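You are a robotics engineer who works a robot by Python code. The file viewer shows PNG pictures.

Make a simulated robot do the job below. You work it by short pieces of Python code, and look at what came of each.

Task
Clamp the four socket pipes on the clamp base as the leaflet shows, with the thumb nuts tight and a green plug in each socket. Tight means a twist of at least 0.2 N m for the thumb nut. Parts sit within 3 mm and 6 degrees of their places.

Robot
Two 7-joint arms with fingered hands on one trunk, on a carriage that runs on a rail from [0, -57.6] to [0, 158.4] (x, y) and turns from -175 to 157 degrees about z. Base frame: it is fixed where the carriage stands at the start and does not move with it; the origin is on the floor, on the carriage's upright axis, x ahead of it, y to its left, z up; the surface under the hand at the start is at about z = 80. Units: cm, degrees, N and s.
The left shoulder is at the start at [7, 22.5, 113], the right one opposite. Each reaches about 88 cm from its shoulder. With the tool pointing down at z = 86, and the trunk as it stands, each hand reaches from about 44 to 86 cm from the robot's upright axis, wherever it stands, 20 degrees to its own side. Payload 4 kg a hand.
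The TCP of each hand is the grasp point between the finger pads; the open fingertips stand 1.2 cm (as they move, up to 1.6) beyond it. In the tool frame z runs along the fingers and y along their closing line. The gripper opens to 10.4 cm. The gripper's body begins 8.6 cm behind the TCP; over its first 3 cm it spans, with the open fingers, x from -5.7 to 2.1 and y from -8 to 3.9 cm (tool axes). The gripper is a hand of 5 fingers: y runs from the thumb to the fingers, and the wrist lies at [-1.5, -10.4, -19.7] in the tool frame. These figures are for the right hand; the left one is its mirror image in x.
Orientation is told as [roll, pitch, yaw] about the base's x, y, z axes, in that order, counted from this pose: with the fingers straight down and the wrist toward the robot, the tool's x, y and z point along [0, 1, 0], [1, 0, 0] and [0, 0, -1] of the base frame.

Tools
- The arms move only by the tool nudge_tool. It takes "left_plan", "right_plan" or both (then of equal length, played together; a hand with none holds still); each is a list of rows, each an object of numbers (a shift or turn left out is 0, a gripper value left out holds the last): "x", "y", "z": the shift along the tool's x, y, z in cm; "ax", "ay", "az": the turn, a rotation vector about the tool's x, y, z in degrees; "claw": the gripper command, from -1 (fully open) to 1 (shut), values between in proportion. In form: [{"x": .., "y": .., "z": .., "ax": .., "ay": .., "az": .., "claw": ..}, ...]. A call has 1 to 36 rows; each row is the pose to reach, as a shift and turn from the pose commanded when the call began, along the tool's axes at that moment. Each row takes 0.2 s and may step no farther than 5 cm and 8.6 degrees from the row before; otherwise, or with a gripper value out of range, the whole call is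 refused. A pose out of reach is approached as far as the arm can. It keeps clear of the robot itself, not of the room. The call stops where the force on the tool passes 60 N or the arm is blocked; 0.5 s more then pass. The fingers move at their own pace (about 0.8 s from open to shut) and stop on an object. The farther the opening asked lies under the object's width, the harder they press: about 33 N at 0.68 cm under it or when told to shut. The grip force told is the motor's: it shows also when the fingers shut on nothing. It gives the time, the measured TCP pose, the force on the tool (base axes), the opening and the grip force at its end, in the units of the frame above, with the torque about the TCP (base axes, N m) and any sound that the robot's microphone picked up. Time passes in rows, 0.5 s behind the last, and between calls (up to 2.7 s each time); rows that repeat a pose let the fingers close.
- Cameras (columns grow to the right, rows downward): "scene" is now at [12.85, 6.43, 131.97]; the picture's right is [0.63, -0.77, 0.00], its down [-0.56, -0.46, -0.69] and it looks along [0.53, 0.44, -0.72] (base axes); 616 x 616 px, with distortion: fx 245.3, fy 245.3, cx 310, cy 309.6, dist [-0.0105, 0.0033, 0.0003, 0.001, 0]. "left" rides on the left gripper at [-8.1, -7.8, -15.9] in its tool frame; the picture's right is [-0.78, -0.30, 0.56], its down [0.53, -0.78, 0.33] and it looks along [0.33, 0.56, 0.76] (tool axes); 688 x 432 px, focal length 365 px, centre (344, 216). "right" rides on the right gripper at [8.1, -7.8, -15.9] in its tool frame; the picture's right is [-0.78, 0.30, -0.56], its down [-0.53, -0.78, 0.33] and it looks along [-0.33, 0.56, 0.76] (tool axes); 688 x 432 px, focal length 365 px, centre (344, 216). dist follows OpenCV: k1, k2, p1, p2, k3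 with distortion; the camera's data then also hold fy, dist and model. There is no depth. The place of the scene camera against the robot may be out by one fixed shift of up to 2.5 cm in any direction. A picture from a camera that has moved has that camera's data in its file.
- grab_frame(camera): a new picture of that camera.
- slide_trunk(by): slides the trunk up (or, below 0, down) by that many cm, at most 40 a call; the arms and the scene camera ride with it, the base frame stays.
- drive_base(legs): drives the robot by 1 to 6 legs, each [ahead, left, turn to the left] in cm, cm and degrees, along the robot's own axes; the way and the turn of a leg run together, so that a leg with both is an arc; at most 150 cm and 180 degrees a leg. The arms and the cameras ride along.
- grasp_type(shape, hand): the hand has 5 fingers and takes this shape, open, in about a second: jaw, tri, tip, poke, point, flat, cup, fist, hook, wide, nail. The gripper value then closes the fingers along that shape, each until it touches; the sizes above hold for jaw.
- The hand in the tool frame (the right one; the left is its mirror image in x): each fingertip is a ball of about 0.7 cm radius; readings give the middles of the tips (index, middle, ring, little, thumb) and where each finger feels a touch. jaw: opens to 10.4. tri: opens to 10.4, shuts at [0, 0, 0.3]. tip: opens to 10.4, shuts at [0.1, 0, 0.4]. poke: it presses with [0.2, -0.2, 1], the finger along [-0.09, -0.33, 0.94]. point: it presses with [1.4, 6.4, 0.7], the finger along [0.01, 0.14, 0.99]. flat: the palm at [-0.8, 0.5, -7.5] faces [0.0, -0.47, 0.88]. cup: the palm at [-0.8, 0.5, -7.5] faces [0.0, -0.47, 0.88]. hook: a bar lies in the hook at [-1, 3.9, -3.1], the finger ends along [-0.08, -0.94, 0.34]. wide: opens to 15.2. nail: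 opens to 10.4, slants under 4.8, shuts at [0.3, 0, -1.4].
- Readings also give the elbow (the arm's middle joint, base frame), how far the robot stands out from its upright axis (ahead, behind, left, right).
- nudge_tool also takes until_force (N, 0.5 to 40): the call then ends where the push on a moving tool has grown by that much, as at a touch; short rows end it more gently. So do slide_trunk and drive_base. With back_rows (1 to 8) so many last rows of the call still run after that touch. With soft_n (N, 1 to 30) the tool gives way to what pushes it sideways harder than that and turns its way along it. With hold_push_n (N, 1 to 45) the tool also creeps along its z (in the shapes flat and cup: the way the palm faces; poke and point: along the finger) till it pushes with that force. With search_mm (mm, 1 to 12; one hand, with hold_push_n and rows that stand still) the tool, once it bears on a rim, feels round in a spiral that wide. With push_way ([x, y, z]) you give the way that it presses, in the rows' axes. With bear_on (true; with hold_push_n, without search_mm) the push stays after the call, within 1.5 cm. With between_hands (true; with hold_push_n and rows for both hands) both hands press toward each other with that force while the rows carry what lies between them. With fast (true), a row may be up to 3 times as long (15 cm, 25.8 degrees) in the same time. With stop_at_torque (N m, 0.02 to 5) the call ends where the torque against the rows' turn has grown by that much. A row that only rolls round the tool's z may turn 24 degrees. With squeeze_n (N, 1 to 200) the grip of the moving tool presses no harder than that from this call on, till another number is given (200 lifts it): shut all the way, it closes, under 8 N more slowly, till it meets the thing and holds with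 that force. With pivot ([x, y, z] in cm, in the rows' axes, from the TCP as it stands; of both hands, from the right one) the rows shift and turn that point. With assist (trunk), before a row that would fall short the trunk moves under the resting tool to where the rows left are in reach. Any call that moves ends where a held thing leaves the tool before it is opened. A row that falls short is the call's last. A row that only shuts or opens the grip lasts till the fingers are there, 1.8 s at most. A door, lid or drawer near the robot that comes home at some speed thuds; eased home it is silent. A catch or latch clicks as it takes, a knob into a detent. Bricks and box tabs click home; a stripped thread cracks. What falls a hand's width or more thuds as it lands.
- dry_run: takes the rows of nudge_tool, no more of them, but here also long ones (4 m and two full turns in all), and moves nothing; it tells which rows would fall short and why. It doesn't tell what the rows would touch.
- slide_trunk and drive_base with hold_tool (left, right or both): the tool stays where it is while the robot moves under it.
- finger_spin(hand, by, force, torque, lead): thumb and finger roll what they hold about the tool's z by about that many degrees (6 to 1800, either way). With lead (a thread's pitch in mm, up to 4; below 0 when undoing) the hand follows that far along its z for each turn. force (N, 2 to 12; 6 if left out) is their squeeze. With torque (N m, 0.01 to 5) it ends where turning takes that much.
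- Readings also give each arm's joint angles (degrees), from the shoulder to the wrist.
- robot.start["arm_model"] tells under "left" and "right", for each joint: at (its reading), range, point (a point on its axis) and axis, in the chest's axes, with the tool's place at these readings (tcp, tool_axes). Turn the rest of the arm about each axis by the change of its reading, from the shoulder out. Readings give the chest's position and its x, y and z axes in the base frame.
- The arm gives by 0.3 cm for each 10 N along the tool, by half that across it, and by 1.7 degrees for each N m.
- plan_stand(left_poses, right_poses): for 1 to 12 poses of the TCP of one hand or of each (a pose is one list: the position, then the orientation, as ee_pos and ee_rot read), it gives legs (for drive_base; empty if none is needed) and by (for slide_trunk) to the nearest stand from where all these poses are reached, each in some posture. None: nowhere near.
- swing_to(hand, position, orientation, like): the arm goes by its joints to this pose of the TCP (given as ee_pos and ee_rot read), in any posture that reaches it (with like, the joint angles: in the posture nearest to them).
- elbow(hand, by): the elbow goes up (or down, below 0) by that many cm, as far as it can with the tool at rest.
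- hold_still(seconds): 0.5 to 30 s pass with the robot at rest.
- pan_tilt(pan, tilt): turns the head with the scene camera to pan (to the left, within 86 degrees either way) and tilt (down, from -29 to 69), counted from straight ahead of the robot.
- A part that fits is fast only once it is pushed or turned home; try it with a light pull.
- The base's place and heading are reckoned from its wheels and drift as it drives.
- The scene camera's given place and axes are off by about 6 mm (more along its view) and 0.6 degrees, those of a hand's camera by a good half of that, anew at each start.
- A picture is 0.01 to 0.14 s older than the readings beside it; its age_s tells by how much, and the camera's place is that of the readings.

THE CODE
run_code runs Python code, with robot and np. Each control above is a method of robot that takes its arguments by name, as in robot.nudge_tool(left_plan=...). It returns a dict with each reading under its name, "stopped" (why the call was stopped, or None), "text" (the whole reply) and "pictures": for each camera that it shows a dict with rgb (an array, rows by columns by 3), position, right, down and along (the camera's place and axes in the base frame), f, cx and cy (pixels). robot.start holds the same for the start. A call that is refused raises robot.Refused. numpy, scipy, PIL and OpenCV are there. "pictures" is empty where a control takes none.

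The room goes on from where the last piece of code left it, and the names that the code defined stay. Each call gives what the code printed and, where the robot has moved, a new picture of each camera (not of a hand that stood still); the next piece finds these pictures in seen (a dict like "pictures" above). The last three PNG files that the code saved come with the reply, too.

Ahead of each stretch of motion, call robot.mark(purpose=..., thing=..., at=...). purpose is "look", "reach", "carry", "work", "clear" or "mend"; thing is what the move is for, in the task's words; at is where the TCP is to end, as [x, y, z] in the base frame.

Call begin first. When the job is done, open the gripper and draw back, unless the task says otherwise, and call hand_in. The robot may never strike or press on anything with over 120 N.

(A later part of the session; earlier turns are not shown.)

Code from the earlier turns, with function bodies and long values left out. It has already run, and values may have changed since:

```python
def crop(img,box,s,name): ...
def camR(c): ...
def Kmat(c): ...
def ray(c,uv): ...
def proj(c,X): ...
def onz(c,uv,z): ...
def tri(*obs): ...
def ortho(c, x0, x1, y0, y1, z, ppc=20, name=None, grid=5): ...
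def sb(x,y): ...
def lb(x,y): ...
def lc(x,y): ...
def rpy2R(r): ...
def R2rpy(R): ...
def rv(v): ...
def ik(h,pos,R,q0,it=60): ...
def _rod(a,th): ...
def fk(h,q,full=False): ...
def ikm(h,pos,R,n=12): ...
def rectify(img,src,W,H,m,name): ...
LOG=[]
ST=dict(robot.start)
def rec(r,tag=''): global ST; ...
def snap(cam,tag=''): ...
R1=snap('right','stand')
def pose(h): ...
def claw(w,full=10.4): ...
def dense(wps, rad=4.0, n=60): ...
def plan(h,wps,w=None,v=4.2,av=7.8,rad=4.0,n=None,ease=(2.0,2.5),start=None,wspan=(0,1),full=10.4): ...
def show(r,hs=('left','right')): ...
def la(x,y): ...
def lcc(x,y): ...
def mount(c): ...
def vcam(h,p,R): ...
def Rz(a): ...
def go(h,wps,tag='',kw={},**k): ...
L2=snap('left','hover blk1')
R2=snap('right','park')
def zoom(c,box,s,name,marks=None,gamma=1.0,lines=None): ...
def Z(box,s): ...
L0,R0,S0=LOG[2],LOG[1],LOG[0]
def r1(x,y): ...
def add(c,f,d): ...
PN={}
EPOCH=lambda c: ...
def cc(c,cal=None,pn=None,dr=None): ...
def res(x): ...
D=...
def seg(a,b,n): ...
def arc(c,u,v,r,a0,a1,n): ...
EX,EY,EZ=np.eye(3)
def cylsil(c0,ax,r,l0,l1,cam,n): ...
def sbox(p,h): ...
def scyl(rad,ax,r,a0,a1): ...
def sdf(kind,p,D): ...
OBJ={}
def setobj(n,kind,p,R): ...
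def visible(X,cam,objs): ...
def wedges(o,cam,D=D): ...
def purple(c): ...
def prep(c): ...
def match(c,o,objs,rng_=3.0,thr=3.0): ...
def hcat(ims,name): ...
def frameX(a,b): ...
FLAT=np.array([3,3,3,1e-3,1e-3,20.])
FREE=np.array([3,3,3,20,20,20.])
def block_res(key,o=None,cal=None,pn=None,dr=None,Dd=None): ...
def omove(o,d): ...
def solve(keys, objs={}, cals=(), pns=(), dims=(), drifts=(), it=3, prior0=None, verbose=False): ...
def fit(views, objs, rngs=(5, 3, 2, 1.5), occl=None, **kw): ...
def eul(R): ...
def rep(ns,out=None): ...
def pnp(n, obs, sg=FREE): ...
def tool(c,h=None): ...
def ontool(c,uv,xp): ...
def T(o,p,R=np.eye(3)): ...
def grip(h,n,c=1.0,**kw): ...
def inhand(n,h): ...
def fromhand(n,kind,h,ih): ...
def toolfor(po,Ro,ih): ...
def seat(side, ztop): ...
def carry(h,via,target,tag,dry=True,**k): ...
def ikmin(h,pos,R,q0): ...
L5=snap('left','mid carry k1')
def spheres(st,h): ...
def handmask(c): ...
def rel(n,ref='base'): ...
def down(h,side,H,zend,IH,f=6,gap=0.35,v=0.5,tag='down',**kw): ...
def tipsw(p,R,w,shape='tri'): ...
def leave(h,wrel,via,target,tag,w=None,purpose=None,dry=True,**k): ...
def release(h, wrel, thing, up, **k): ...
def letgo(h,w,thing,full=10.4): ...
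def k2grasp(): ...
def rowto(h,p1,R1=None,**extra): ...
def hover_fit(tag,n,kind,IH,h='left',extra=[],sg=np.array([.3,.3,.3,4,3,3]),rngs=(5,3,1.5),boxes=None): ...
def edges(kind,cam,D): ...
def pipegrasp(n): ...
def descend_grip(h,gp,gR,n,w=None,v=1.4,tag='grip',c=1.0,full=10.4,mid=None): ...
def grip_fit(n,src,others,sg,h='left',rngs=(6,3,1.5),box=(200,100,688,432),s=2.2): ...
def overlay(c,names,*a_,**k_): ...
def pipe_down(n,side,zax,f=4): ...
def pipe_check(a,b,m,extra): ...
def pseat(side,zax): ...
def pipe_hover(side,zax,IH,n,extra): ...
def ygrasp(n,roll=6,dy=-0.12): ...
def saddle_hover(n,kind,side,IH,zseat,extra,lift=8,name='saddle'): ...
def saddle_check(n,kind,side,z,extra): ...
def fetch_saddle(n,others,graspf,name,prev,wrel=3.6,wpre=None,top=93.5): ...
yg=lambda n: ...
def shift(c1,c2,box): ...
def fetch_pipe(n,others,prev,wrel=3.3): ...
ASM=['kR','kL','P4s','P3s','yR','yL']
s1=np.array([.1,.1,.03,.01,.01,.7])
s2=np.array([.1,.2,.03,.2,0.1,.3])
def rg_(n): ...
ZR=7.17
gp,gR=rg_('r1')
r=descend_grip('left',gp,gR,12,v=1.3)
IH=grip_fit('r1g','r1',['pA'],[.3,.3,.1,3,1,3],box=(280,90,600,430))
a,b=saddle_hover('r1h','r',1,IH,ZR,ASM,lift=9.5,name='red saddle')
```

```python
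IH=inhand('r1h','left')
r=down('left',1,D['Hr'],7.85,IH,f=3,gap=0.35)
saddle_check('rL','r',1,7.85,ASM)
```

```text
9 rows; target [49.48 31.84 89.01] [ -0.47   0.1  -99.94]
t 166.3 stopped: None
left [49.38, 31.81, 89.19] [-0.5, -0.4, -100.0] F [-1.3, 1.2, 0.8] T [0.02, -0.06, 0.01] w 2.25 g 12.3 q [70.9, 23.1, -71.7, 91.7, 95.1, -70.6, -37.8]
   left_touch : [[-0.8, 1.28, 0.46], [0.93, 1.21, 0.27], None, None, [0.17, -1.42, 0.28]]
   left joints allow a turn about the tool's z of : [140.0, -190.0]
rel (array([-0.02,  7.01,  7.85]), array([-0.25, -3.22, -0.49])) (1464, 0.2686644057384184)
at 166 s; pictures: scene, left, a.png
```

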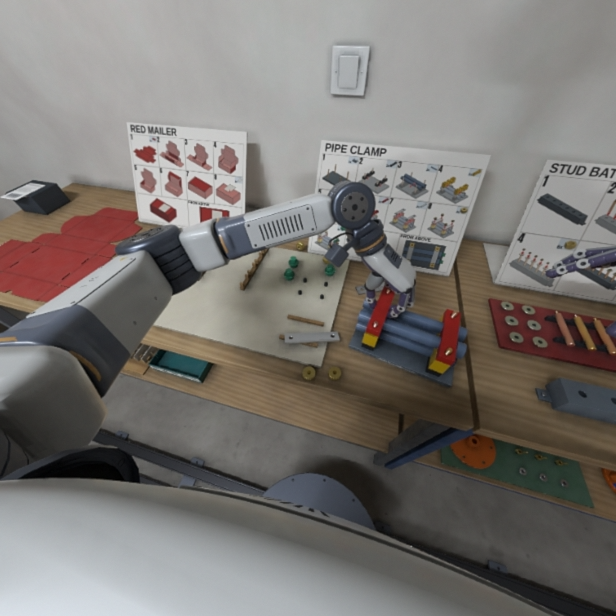

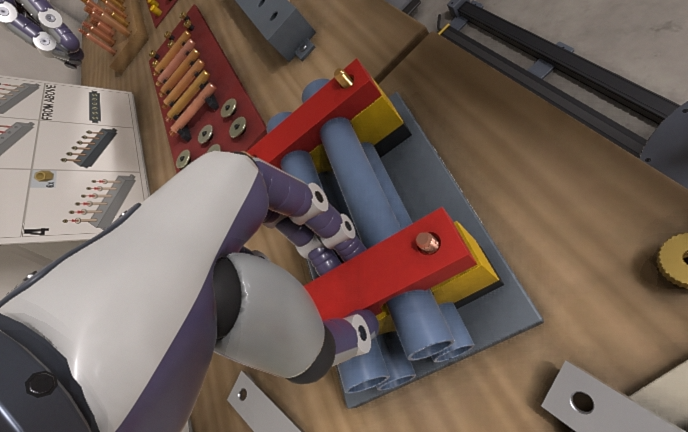

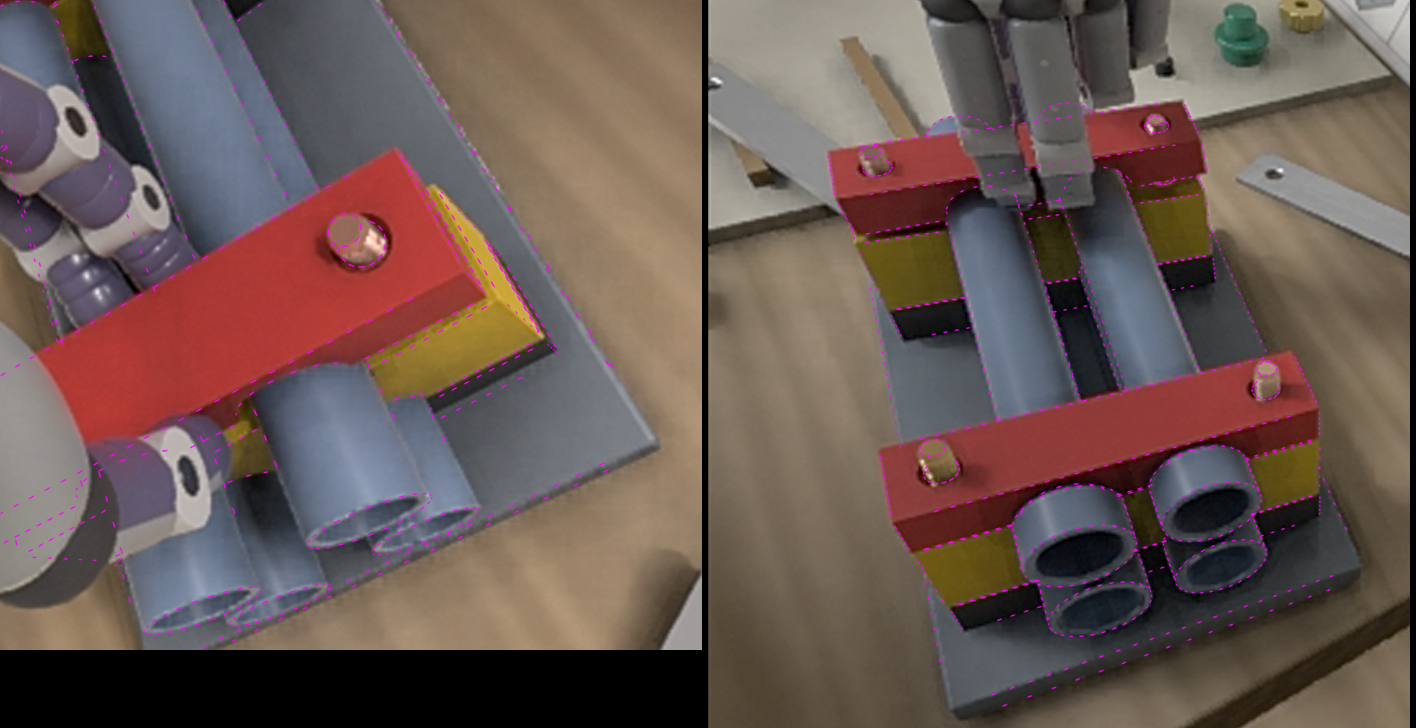

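```python
def find(tag,cam): return [c for c in LOG if c['tag']==tag and c['cam']==cam][-1]
Lr2=find('pre r2','left'); Lr1=find('pre r1','left'); Ly2=find('pre y2','left'); Lh=find('hover r1h','left'); Ls=find('seat rL','left')
D['Hp']=0.3
vs=[(c,['pA']) for c in (Lr2,Lr1,Ly2,L5,L2,L0,R2,Ls)]+[(c,['pB']) for c in (L0,R1,R2,Ly2,L2,find('hover y1h','left'))]
out=fit(vs,{'pA':FREE,'pB':FLAT},rngs=(2,1.2),dims=('Hp',)); rep(['pA','pB'],out); print(D['Hp'])
ims=[overlay(Lr2,['pA'],(280,95,430,245),5,save=False),overlay(L5,['pA'],(380,130,530,280),5,save=False)]
hcat(ims,'a.png')
hcat([overlay(L0,['pA'],(370,240,500,360),5,save=False),overlay(R2,['pA'],(0,60,120,170),6,save=False)],'b.png')
```

```text
pA [42.75 45.45 82.04] [-11.59   4.65 -68.83] [0.01 0.01 0.01 0.21 0.52 0.08]
pB [64.24 32.24 80.48] [  0.    -0.   -61.81] [0.01 0.01 0.01 0.   0.   0.12]
n 1632 median 0.23
0.36486431359985033
at 166 s; pictures: a.png, b.png
```

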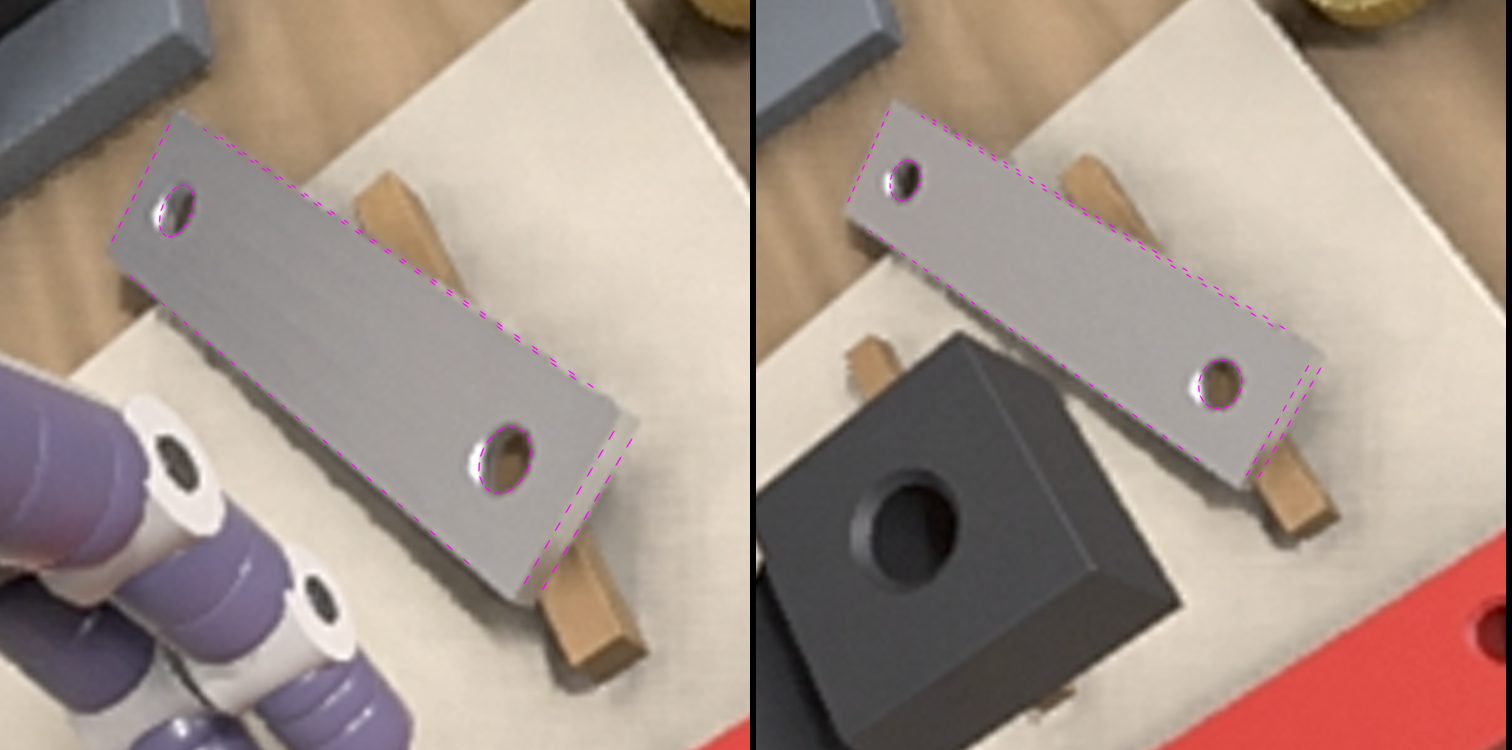

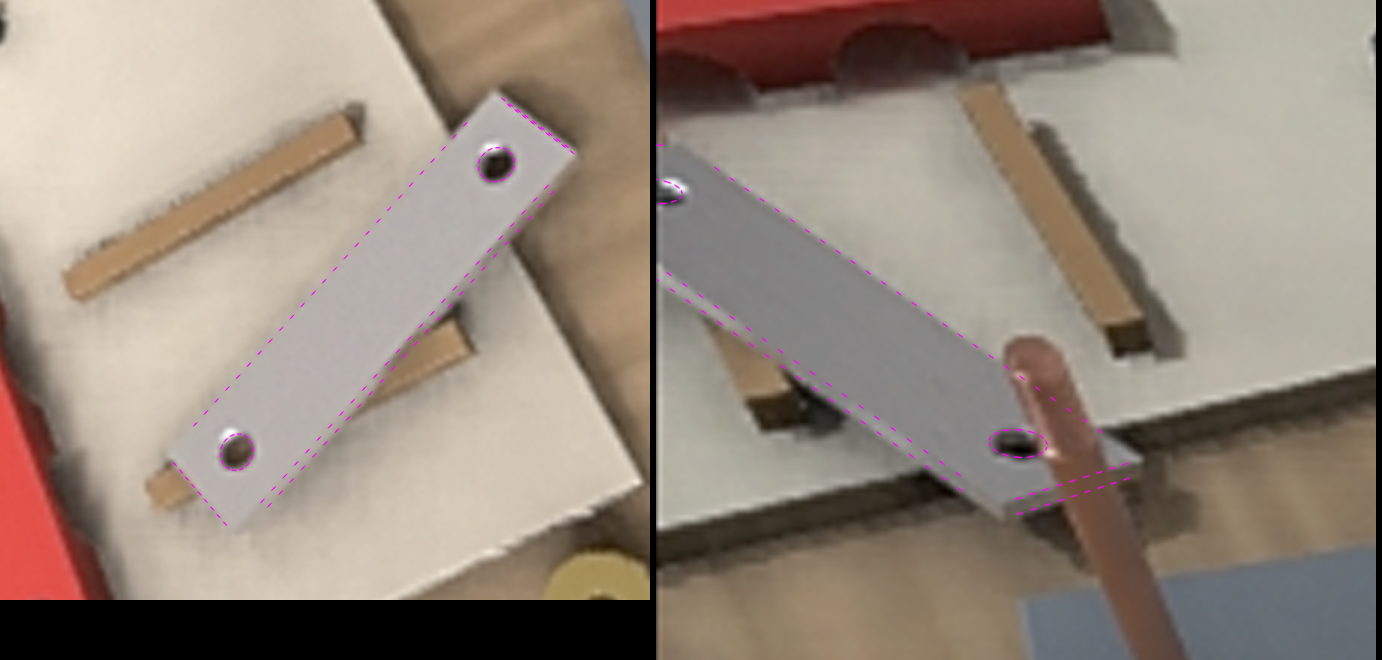

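```python
f1=Z((280,95),5);f2=Z((380,130),5);f3=Z((370,240),5)
rail=[]
for o in [[(Lr2,f1(390,172)),(L5,f2(330,153)),(L0,f3(474,350))],[(Lr2,f1(354,203)),(L5,f2(305,176)),(L0,f3(452,318))],[(Lr2,f1(630,630)),(L5,f2(570,500)),(L0,f3(163,510))],[(Lr2,f1(574,672)),(L5,f2(532,530)),(L0,f3(146,485))]]:
    X,e=tri(*[(cc(c),uv) for c,uv in o]); rail.append(X); print(X,e,(X-OBJ['pA']['p'])@OBJ['pA']['R'])
o=OBJ['pA']
for s in(-3,-2,-1,0,1,2): print(s,T(o,[s,-1.4,-0.18])[0],T(o,[s,1.4,-0.18])[0])
```

```text
[40.82 43.61 81.74] [array([ 0.3, -0.1]), array([ 0.4, -0.3]), array([-0.3, -0.5])] [ 1.05 -2.37 -0.71]
[41.57 43.69 81.81] [array([-0.2,  0. ]), array([-0.3,  0.3]), array([0.3, 0.5])] [ 1.23 -1.67 -0.48]
[40.75 52.64 81.66] [array([-0.5, -0.5]), array([0.3, 0.4]), array([0.1, 0.1])] [-7.37  0.91 -0.81]
[41.54 52.78 81.79] [array([ 0.3, -1.1]), array([0.5, 0.5]), array([-0.2, -0.5])] [-7.22  1.66 -0.52]
-3 [40.36 47.72 82.39] [42.9  48.76 81.83]
-2 [40.72 46.79 82.31] [43.26 47.83 81.75]
-1 [41.08 45.86 82.23] [43.62 46.9  81.67]
0 [41.44 44.94 82.15] [43.98 45.97 81.58]
1 [41.8  44.01 82.06] [44.34 45.04 81.5 ]
2 [42.16 43.08 81.98] [44.7  44.11 81.42]
at 166 s; pictures: none, as the robot has not moved
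```

```python
o=OBJ['pA']
gR=o['R']@rpy2R([0,0,-90]); gp=T(o,[0,0,0])[0]; print(R2rpy(gR))
p,R=pose('left')
pre=gp-gR[:,2]*8.5
rows=plan('left',[(np.r_[p[:2],94.0],R),(pre+[0,-1,2],gR),(pre,gR)],rad=[0,3,3,0],ease=(3,3))
t=robot.dry_run(left_plan=rows+plan('left',[(gp,gR)],n=1))['text']; print(t); assert t.startswith('every')
letgo('left',3.6,'red saddle')
robot.mark(purpose='reach',thing='plate',at=gp.tolist())
r=carry('left',[(np.r_[p[:2],94.0],R),(pre+[0,-1,2],gR)],(pre,gR),'pre pA',rad=[0,3,3,0],ease=(3,3))
r=rec(robot.grasp_type(shape='nail',hand='left')); show(r,('left',)); print(r['left_fingertips'])
b=snap('right','reds'); a=snap('left','pre pA')
setobj('rL','r',*seat(1,7.2)); ASM.append('rL')
out=fit([(b,['base']+ASM)],{**{n:(s2 if n[0]=='P' else s1) for n in ASM},'rL':np.array([.05,.05,.3,1,1,.5])},pns=[b['id']],rngs=(4,2,1.5)); print([(n,*rel(n)) for n in ASM],PN[b['id']])
overlay(b,['base']+ASM,(20,90,270,345),3,'c.png')
```

```text
[  -4.75  -11.55 -157.88]
every row is in reach
left fingertips at the last pose, as now bent (base frame): [[40.9, 45.6, 82.0], [41.4, 44.0, 81.9], [45.5, 43.2, 88.1], [46.1, 42.2, 88.5], [44.6, 46.1, 81.3]]
t 167.7 stopped: None
left [49.33, 31.84, 89.11] [-0.5, -0.4, -100.1] F [-1.3, 0.5, 1.1] T [-0.04, -0.02, -0.05] w 3.65 g 0.1 q [70.8, 23.1, -71.7, 91.5, 95.2, -70.6, -37.9]
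   left_mean force : [-0.54, 0.21, 0.63]
   left_touch : [None, [1.32, 2.61, 1.27], None, None, None]
   right_mean force : [0.06, -0.06, -0.12]
   left joints allow a turn about the tool's z of : [140.0, -190.0]
13 rows t 170.8 stopped: None
left [44.6, 45.39, 90.41] [-5.2, -11.5, -157.6] F [-0.9, -0.9, 0.5] T [0.0, 0.01, 0.03] w 3.54 g 0.0 q [77.2, 26.9, -80.1, 79.5, 125.0, -107.5, -96.6]
   left joints allow a turn about the tool's z of : [80.0, -280.0]
t 171.7 stopped: None
left [44.59, 45.43, 90.43] [-5.2, -11.5, -157.6] F [-0.7, -0.2, -0.1] T [0.0, -0.02, -0.01] w 9.22 g 0.0 q [77.2, 26.9, -80.0, 79.5, 125.0, -107.5, -96.6]
[[-0.12, 5.82, 0.23], [0.93, -0.57, -4.38], [2.48, -0.66, -5.56], [3.65, -0.87, -6.19], [0.02, -5.89, 0.24]]
[('kR', array([ 0.01, -6.94,  1.77]), array([-0. ,  0. ,  0.2])), ('kL', array([-0.02,  7.15,  1.75]), array([-0.  ,  0.  , -0.08])), ('P4s', array([-2.01, -8.68,  1.84]), array([-0.02,  0.1 , 89.85])), ('P3s', array([ 2.  , -8.57,  1.85]), array([11.99,  0.11, 90.25])), ('yR', array([-0.03, -6.99,  5.43]), array([ 0.14, -0.04,  0.1 ])), ('yL', array([-0.06,  7.08,  5.41]), array([ 0.09, -0.04, -0.06])), ('P2s', array([-2.04, -8.67,  5.42]), array([-0.01,  0.18, 90.04])), ('P1s', array([ 1.96, -8.51,  5.42]), array([13.98,  0.18, 90.01])), ('rR', array([-0.07, -6.99,  7.22]), array([-0.16, -0.08,  0.4 ])), ('rL', array([-0.02,  7.03,  7.25]), array([-0.2 , -0.02, -0.01]))] [ 0.    0.   -0.02  0.03  0.02 -0.01]
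at 172 s; pictures: scene, left, c.png
```

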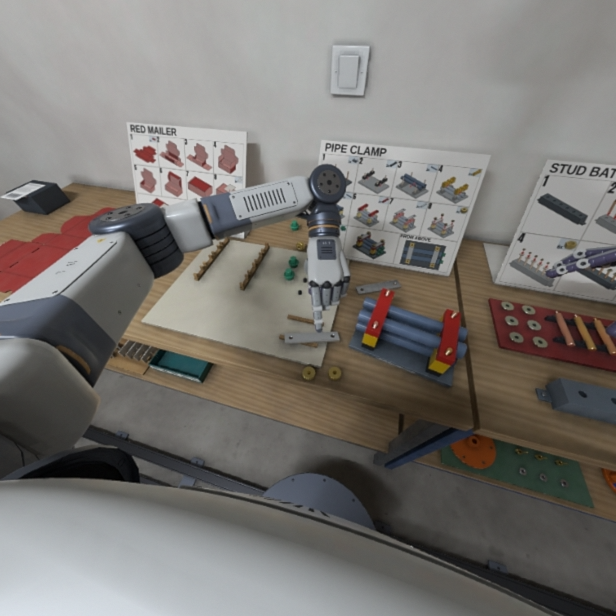

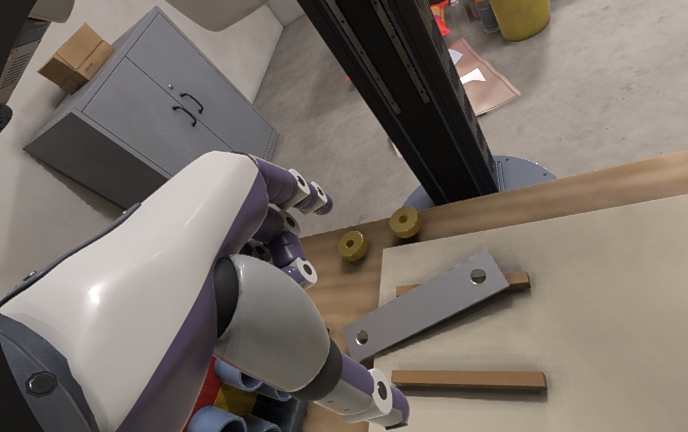

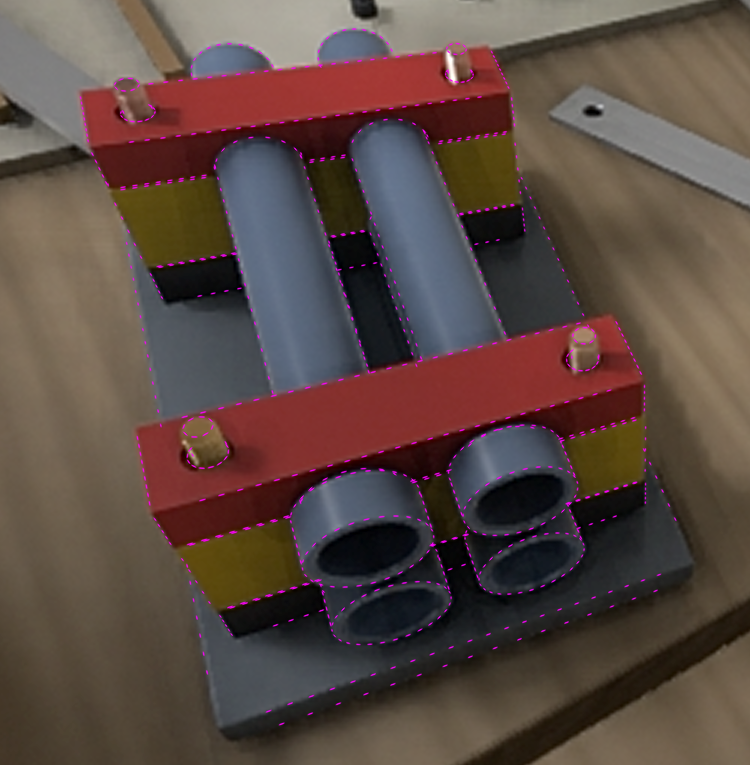

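```python
out=fit([(a,['pA'])]+[(c,['pA']) for c in (Lr2,Lr1,L5,R2)],{'pA':FREE},pns=[a['id']],rngs=(3,1.5)); rep(['pA'],out); print(PN[a['id']])
LpA=a
o=OBJ['pA']; gR=o['R']@rpy2R([0,0,-90]); gp=o['p']
r=go('left',[(gp-gR[:,2]*2.6,gR)],w=3.8,wspan=(0,0.6),v=1.8,ease=(1.5,2)); print(r['left_fingertips'])
a=snap('left','near pA'); overlay(a,['pA'],(250,150,560,400),3.5,'a.png')
```

```text
pA [42.75 45.45 82.04] [-11.83   4.65 -68.92] [0.01 0.02 0.02 0.25 0.6  0.09]
n 603 median 0.27
[ 0.02 -0.01  0.   -0.01 -0.04  0.02]
5 rows t 175.2 stopped: None
left [43.47, 45.31, 84.53] [-4.6, -11.4, -157.8] F [-0.9, -0.4, -0.1] T [-0.01, -0.02, 0.02] w 3.83 g 0.0 q [71.9, 27.5, -82.3, 80.3, 120.4, -103.0, -100.5]
   left joints allow a turn about the tool's z of : [80.0, -250.0]
[[-0.16, 2.5, -1.43], [0.81, -0.4, -4.81], [2.48, -0.66, -5.56], [3.65, -0.87, -6.19], [-0.08, -2.72, -1.52]]
at 175 s; pictures: scene, left, a.png
```

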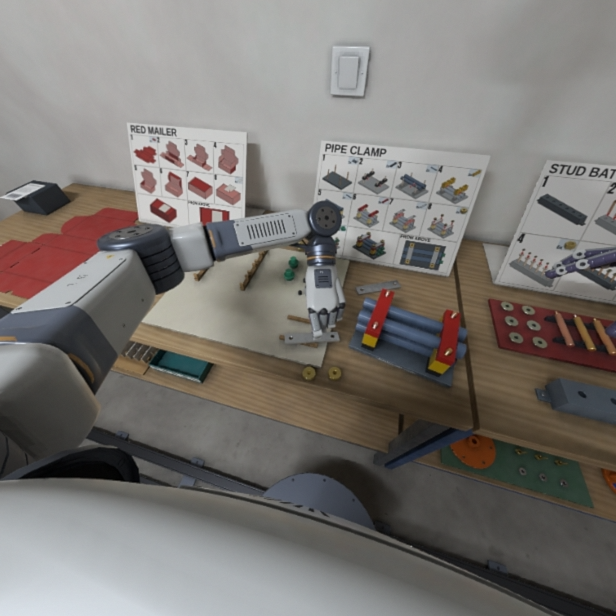

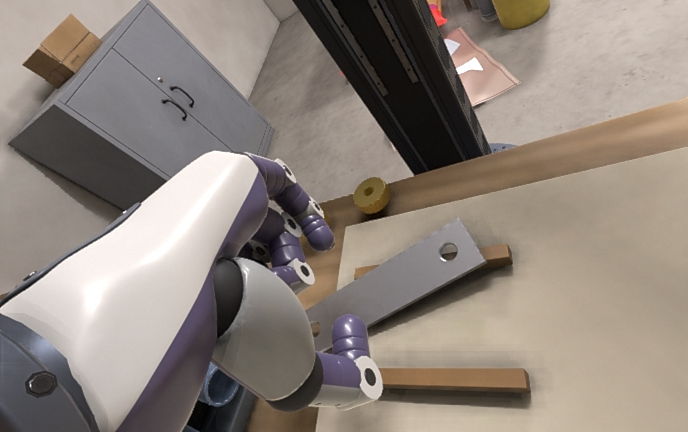

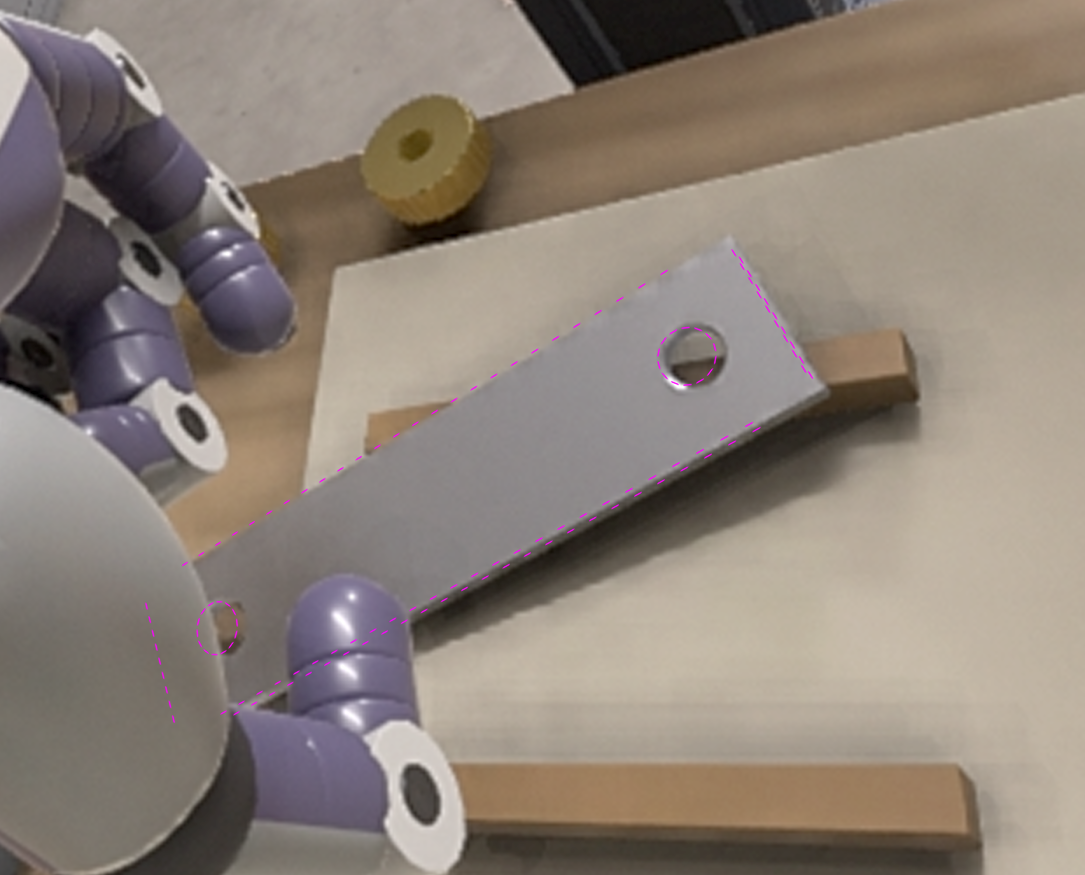

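```python
out=fit([(a,['pA'])],{'pA':np.array([.02,.02,.02,.2,.2,.1])},pns=[a['id']],rngs=(4,2,1.5)); print(PN[a['id']])
def nail_down(h,mid,gR,depth,f=3):
    # mid: point that the middle between the tips is to go over; depth: how far the tips' middles are to go below it
    tips=np.array(ST[h+'_fingertips']); m=(tips[0]+tips[4])/2
    end=mid+gR[:,2]*depth-gR@m; p,R=pose(h); d=(end-p)@gR[:,2]
    s=[];x=0
    while x<d-1e-6:
        x=min(d,x+(0.5 if x<d-1.3 else 0.2)); s.append(x)
    rows=[]
    for i,x in enumerate(s):
        f_=min(1,(i+1)/2); q=end-gR[:,2]*(d-x); lat=(p-(end-gR[:,2]*d))*(1-f_)
        rows.append(rowto(h,q+lat,gR))
    r=rec(robot.nudge_tool(**{h+'_plan':rows},until_force=f)); print(len(rows),'rows',end=' '); show(r,(h,)); return r
o=OBJ['pA']; r=nail_down('left',o['p'],gR,0.2)
p,R=pose('left'); print(((np.array(r['left_fingertips'])@R.T+p)-o['p'])@o['R'])
a=snap('left','at pA'); overlay(a,['pA'],(250,150,560,400),3.5,'a.png')
```

```text
[-0.02 -0.06  0.   -0.06  0.02  0.04]
13 rows t 177.4 stopped: stopped in row 8 (left hand): the force on the tool changed by as much as was asked; the commanded pose now lies on the row's line, as far along as the tool got
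left [42.48, 45.23, 81.65] [-4.6, -11.8, -158.1] F [-0.5, 0.2, 0.9] T [0.01, -0.08, 0.0] w 3.72 g 0.1 q [69.0, 27.4, -82.9, 80.1, 118.1, -101.6, -102.3]
   left_touch : [None, None, None, None, [0.11, -5.02, -1.21]]
   left joints allow a turn about the tool's z of : [80.0, -250.0]
   stopped in row 8 (left hand) : the force on the tool changed by as much as was asked; the commanded pose now lies on the row's line, as far along as the tool got
[[-0.1  -2.9   0.94]
 [ 1.03  0.15  4.22]
 [ 2.62  0.38  5.11]
 [ 3.73  0.53  5.61]
 [-0.08  2.38  1.01]]
at 177 s; pictures: scene, left, a.png
```

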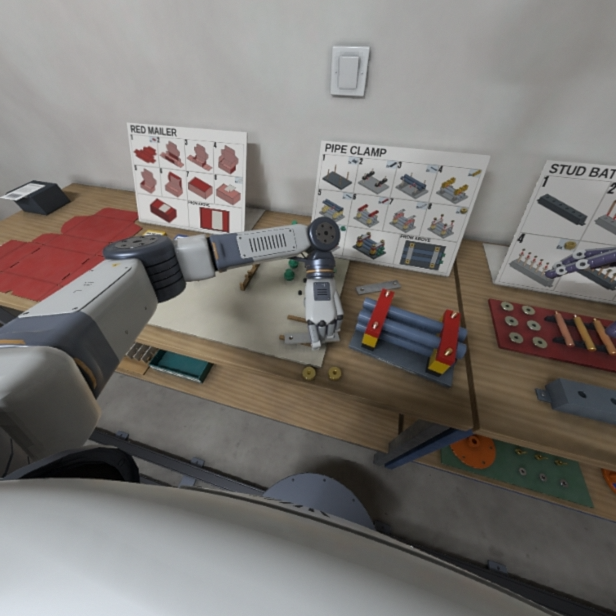

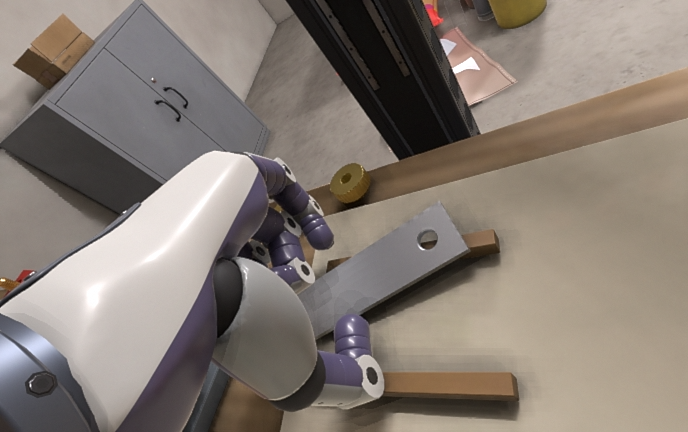

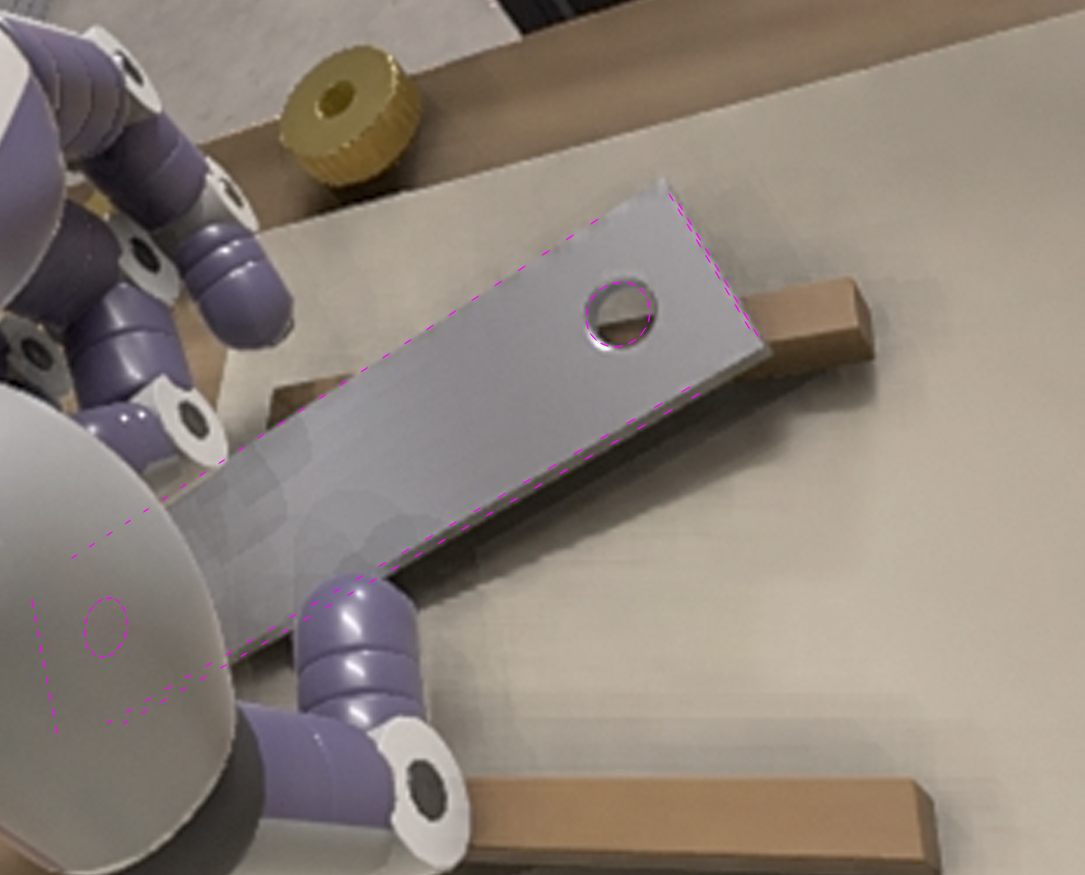

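```python
LatA=a; fz=Z((250,150),3.5)
print('thumb IP',ontool(a,fz(427,788),-0.95),'index DIP',ontool(a,fz(228,190),-0.85),'PIP',ontool(a,fz(128,68),-1.1))
p,R=tool(a); k=cc(a); ln=[]
for t,r_ in zip((np.array(a['st']['left_fingertips'])@R.T+p)[[0,4]],(0.63,0.7)):
    d=t-k['position']; d/=np.linalg.norm(d); u=np.cross(d,EZ);u/=np.linalg.norm(u); ln.append(proj(k,arc(t,u,np.cross(d,u),r_,0,370,40)[0]))
i1=zoom(a,(255,150,405,420),3.6,None,lines=ln)
S=snap('scene','at pA'); i2=zoom(S,(285,295,365,365),10,None)
hcat([i1,i2],'a.png')
print(onz(cc(a),[fz(480,779),fz(913,779)],81.77),onz(cc(LpA),[(392,370),(544,372)],81.77))
```

```text
thumb IP [-0.95 -4.97 -2.42] index DIP [-0.85  4.15 -2.1 ] PIP [-1.1   5.29 -4.3 ]
[[46.8  47.9  81.77]
 [46.8  52.84 81.77]] [[46.81 43.69 81.77]
 [46.85 52.87 81.77]]
at 177 s; pictures: a.png
```

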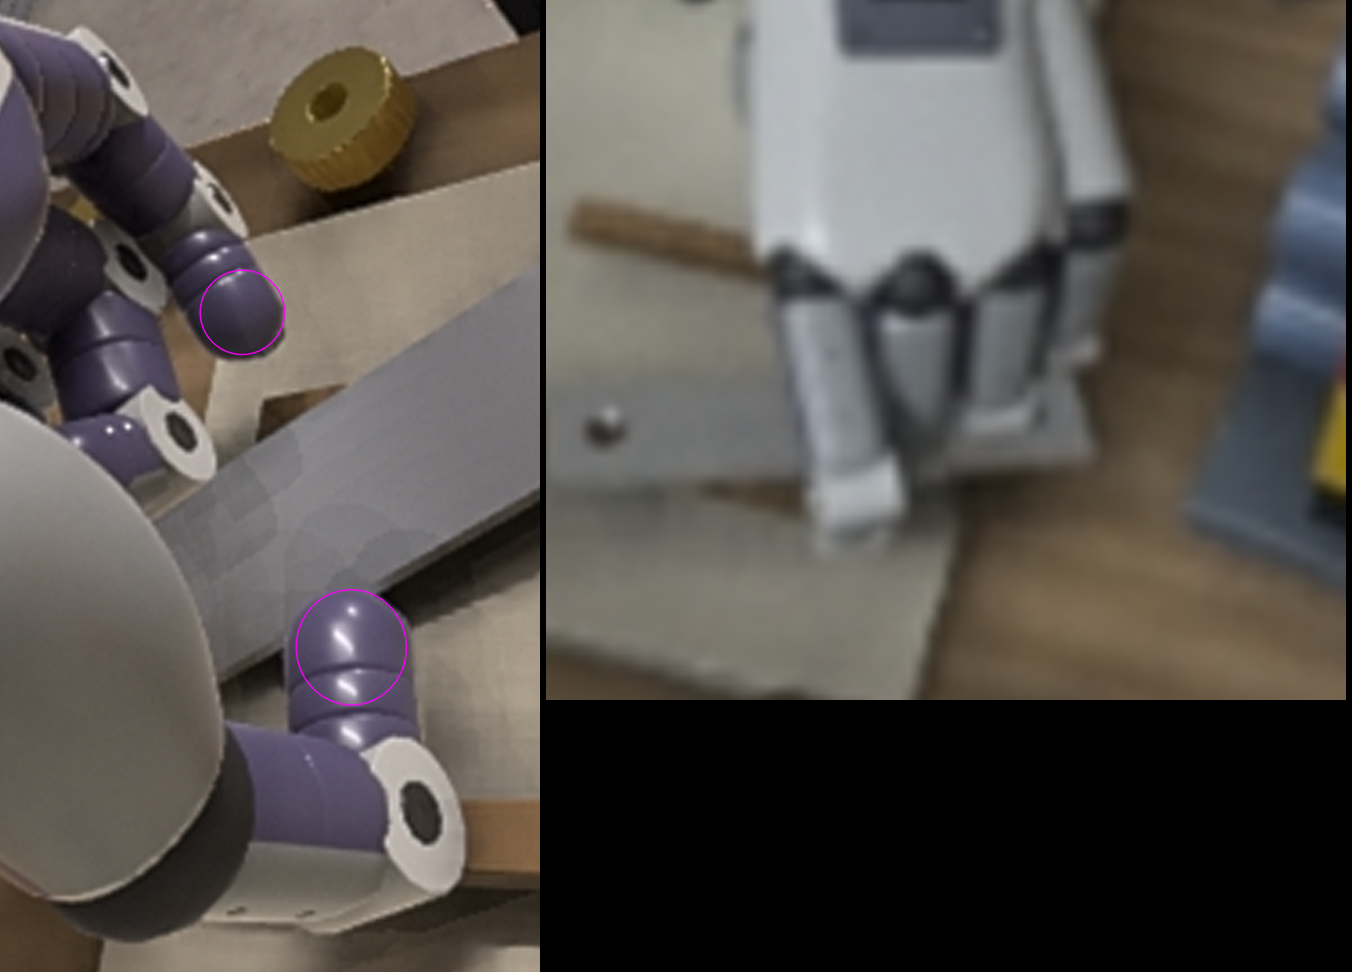

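```python
o=OBJ['pA']
gR=o['R']@rv([2.5,0,0])@rpy2R([0,0,-90])
def gA(z): return T(o,[-2.4,0,z])[0]
gp=gA(0.3); print(gp,R2rpy(gR),tipsw(gp,gR,3.6),(tipsw(gp,gR,2.6)-o['p'])@o['R'])
robot.mark(purpose='mend',thing='plate',at=gp.tolist())
p,R=pose('left')
r=go('left',[(p-R[:,2]*2.2,R),(gA(3.6),gR)],v=1.6,rad=1.5,ease=(1.5,2))
r=rec(robot.grasp_type(shape='tri',hand='left')); show(r,('left',))
robot.mark(purpose='reach',thing='plate',at=gp.tolist())
p,R=pose('left')
zs=[3.4,3.0,2.5,2.0,1.5,1.1,0.8,0.6,0.4,0.25,0.1]
rows=[rowto('left',gA(z),gR,claw=claw(3.6)) for z in zs]
r=rec(robot.nudge_tool(left_plan=rows,until_force=3)); show(r,('left',))
p,R=pose('left'); print(((np.array(r['left_fingertips'])@R.T+p)-o['p'])@o['R'])
a=snap('left','at pA tri'); overlay(a,['pA'],(250,150,560,400),3.2,'a.png')
```

```text
[41.96 47.69 82.52] [  -4.63   -9.37 -158.2 ] [[39.36 47.63 82.62]
 [39.98 45.94 82.48]
 [44.3  48.65 81.85]] [[-3.28 -1.9  -0.15]
 [-1.47 -1.93 -0.15]
 [-2.4   2.11  0.14]]
5 rows t 178.8 stopped: None
left [42.84, 47.85, 85.65] [-4.7, -9.8, -158.2] F [0.1, -0.6, 0.2] T [-0.02, 0.0, 0.01] w 3.73 g 0.2 q [72.0, 31.7, -80.4, 85.1, 119.5, -104.4, -99.4]
   left joints allow a turn about the tool's z of : [80.0, -250.0]
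t 179.7 stopped: None
left [42.84, 47.82, 85.63] [-5.0, -9.8, -158.2] F [0.6, -0.1, 0.3] T [-0.01, -0.01, 0.04] w 9.44 g 0.1 q [72.0, 31.6, -80.4, 85.1, 119.5, -104.4, -99.4]
t 182.2 stopped: None
left [41.83, 47.6, 82.48] [-4.2, -9.3, -158.3] F [0.6, 1.0, 1.9] T [0.06, -0.07, -0.01] w 3.75 g 0.0 q [69.8, 32.2, -82.6, 86.1, 117.2, -100.8, -101.3]
   left_touch : [None, None, None, None, [-0.32, -2.96, 1.26]]
   left joints allow a turn about the tool's z of : [90.0, -240.0]
[[-3.33 -2.58 -0.25]
 [-1.48 -2.65 -0.23]
 [ 0.08  0.25  5.82]
 [ 1.19  0.34  6.37]
 [-2.36  2.54  0.05]]
at 182 s; pictures: scene, left, a.png
```

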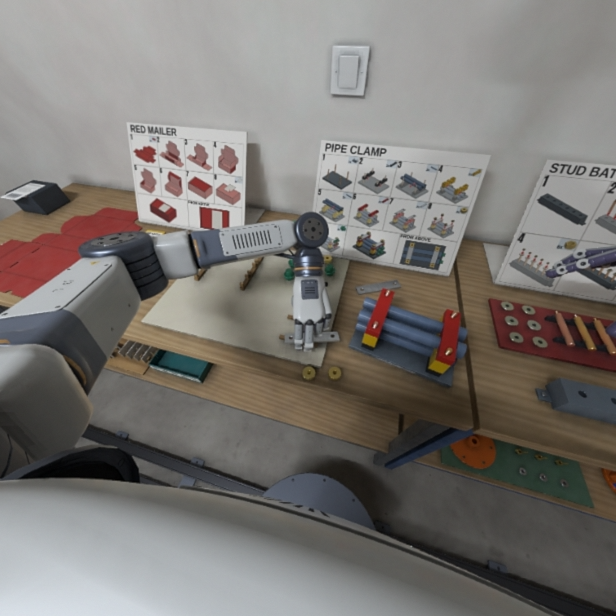

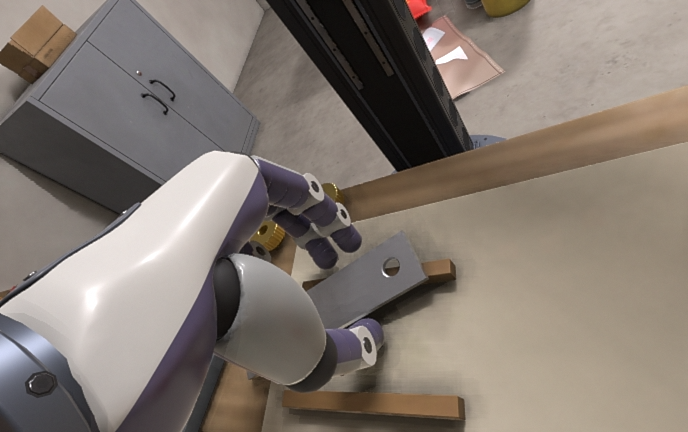

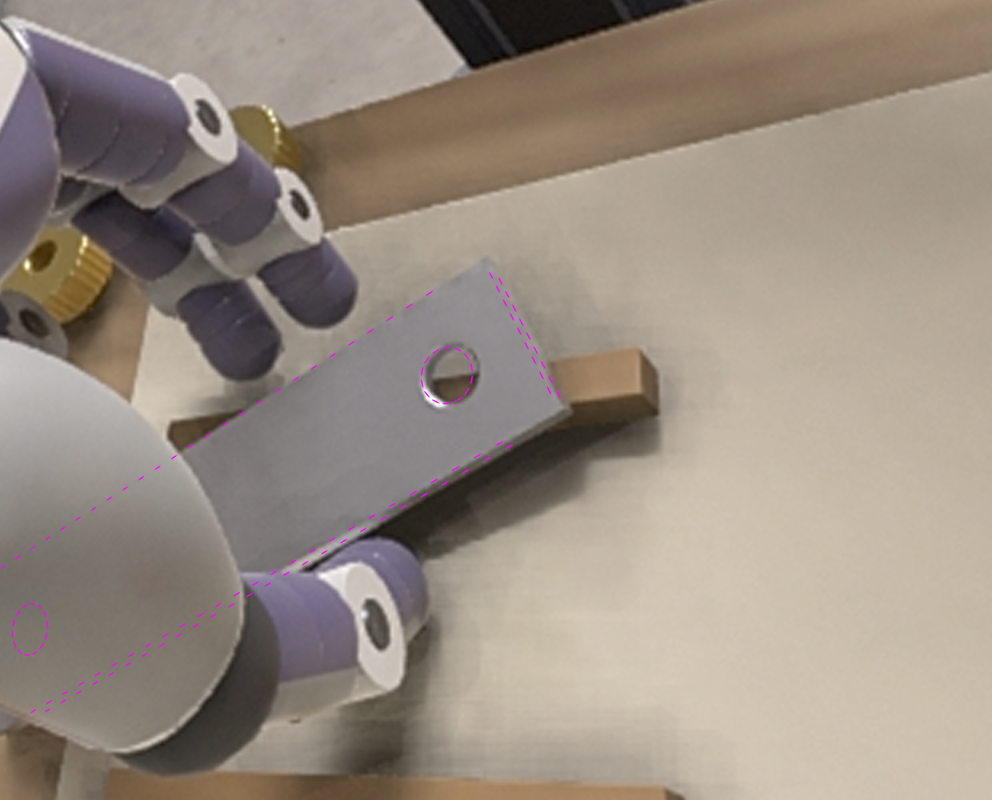

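```python
p,R=pose('left'); nz=OBJ['pA']['R'][:,2]
rows=[rowto('left',p-0.04*nz,claw=claw(3.0)),rowto('left',p-0.1*nz),rowto('left',p-0.1*nz,claw=1.0)]
r=rec(robot.nudge_tool(left_plan=rows,squeeze_n=16)); show(r,('left',))
IH=grip_fit('pAg','pA',[],[.3,.3,.3,5,3,3],box=(250,150,560,400),s=3.2)
p,R=pose('left'); print(((np.array(r['left_fingertips'])@R.T+p)-OBJ['pAg']['p'])@OBJ['pAg']['R'])
```

```text
t 183.8 stopped: None
left [41.82, 47.59, 82.46] [-4.2, -9.3, -158.3] F [0.3, -0.4, 4.1] T [0.02, -0.06, -0.01] w 2.68 g 16.1 q [69.7, 32.1, -82.6, 86.0, 117.2, -100.8, -101.4]
   left_touch : [[-0.79, 1.56, 0.45], [0.89, 1.5, 0.27], None, None, [0.0, -1.25, 0.43]]
   left joints allow a turn about the tool's z of : [90.0, -240.0]
pAg [42.64 45.46 82.16] [-14.23   4.19 -68.45] [0.12 0.09 0.18 1.8  2.2  1.26]
n 47 median 0.49
IH [ 2.3  -0.03  0.13] [175.06   0.04  -0.53]
[[-3.08 -2.   -0.36]
 [-1.39 -1.97 -0.27]
 [ 0.17 -0.07  6.63]
 [ 1.3   0.07  7.06]
 [-2.29  1.8   0.05]]
at 184 s; pictures: scene, left, a.png
```

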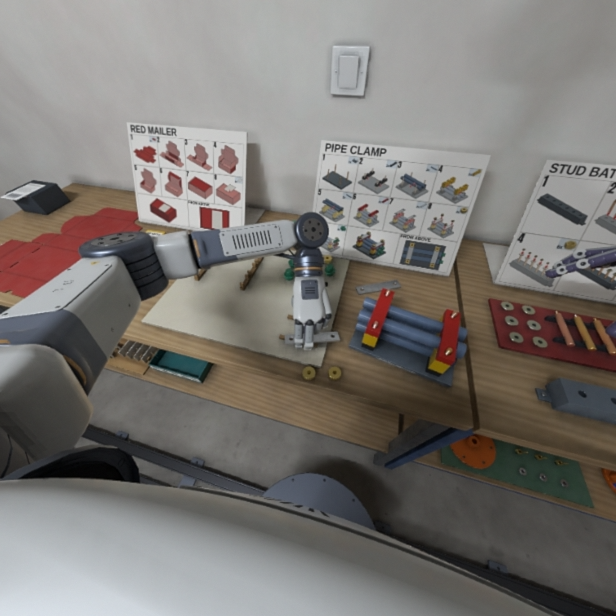

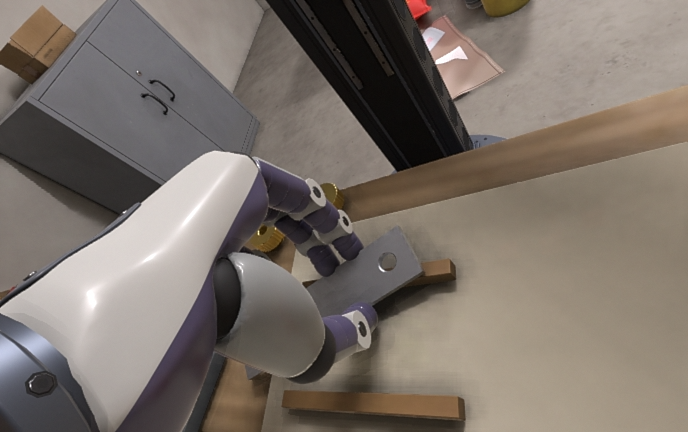

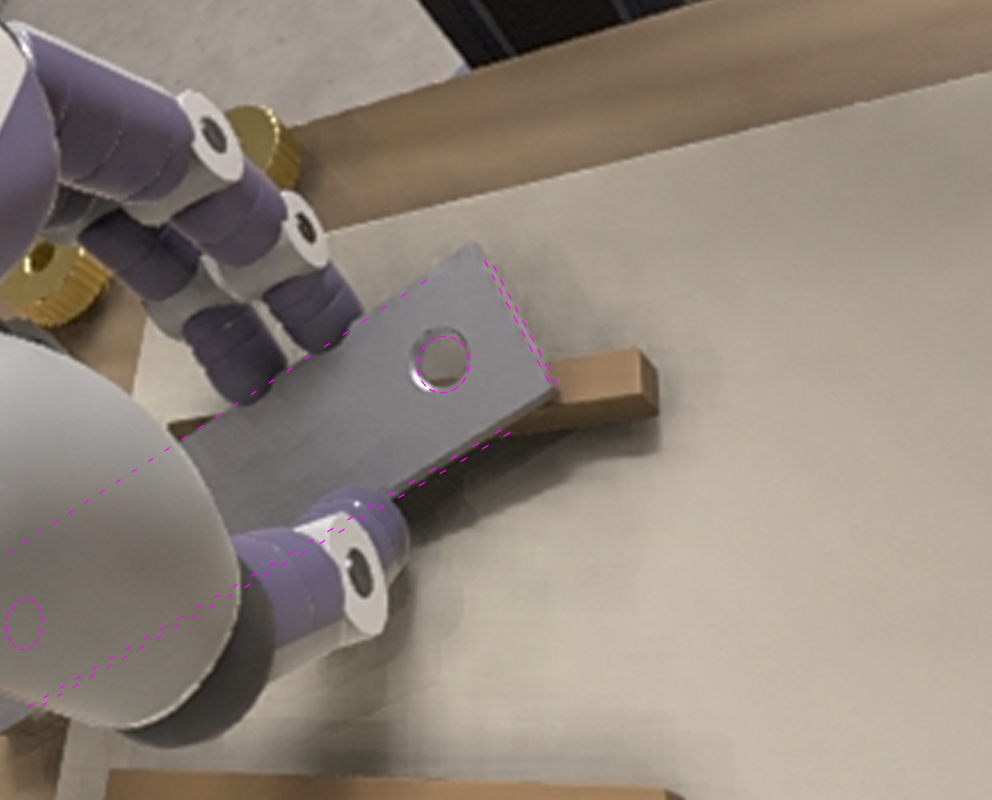

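```python
IH=(np.array([2.3,0.05,0.13]),OBJ['pA']['R'].T@np.eye(3)); OBJ['pAg']['R']=OBJ['pA']['R'].copy(); IH=inhand('pAg','left')
robot.mark(purpose='carry',thing='plate',at=toolfor(*seat(1,7.9),IH)[0].tolist())
p,R=pose('left')
r=go('left',[(p+[0,0.2,3.5],R)],v=0.8,ease=(2,1.5))
a=snap('left','lift pA'); b=snap('right','lift pA'); fromhand('pAl','p','left',IH)
hcat([overlay(a,['pAl'],(200,150,500,432),2.6,save=False),overlay(b,['pAl'],(0,20,160,180),4.5,save=False)],'a.png')
```

```text
6 rows t 185.4 stopped: None
left [41.81, 47.83, 85.92] [-4.2, -9.5, -158.2] F [-0.6, -0.2, -0.9] T [0.0, -0.01, 0.01] w 1.68 g 15.4 q [72.0, 33.2, -80.5, 88.4, 119.7, -103.1, -98.2]
   left_touch : [[-0.9, 1.01, 0.5], [0.95, 1.13, 0.53], None, None, [0.51, -1.58, 0.97]]
   left joints allow a turn about the tool's z of : [90.0, -270.0]
at 185 s; pictures: scene, left, a.png
```

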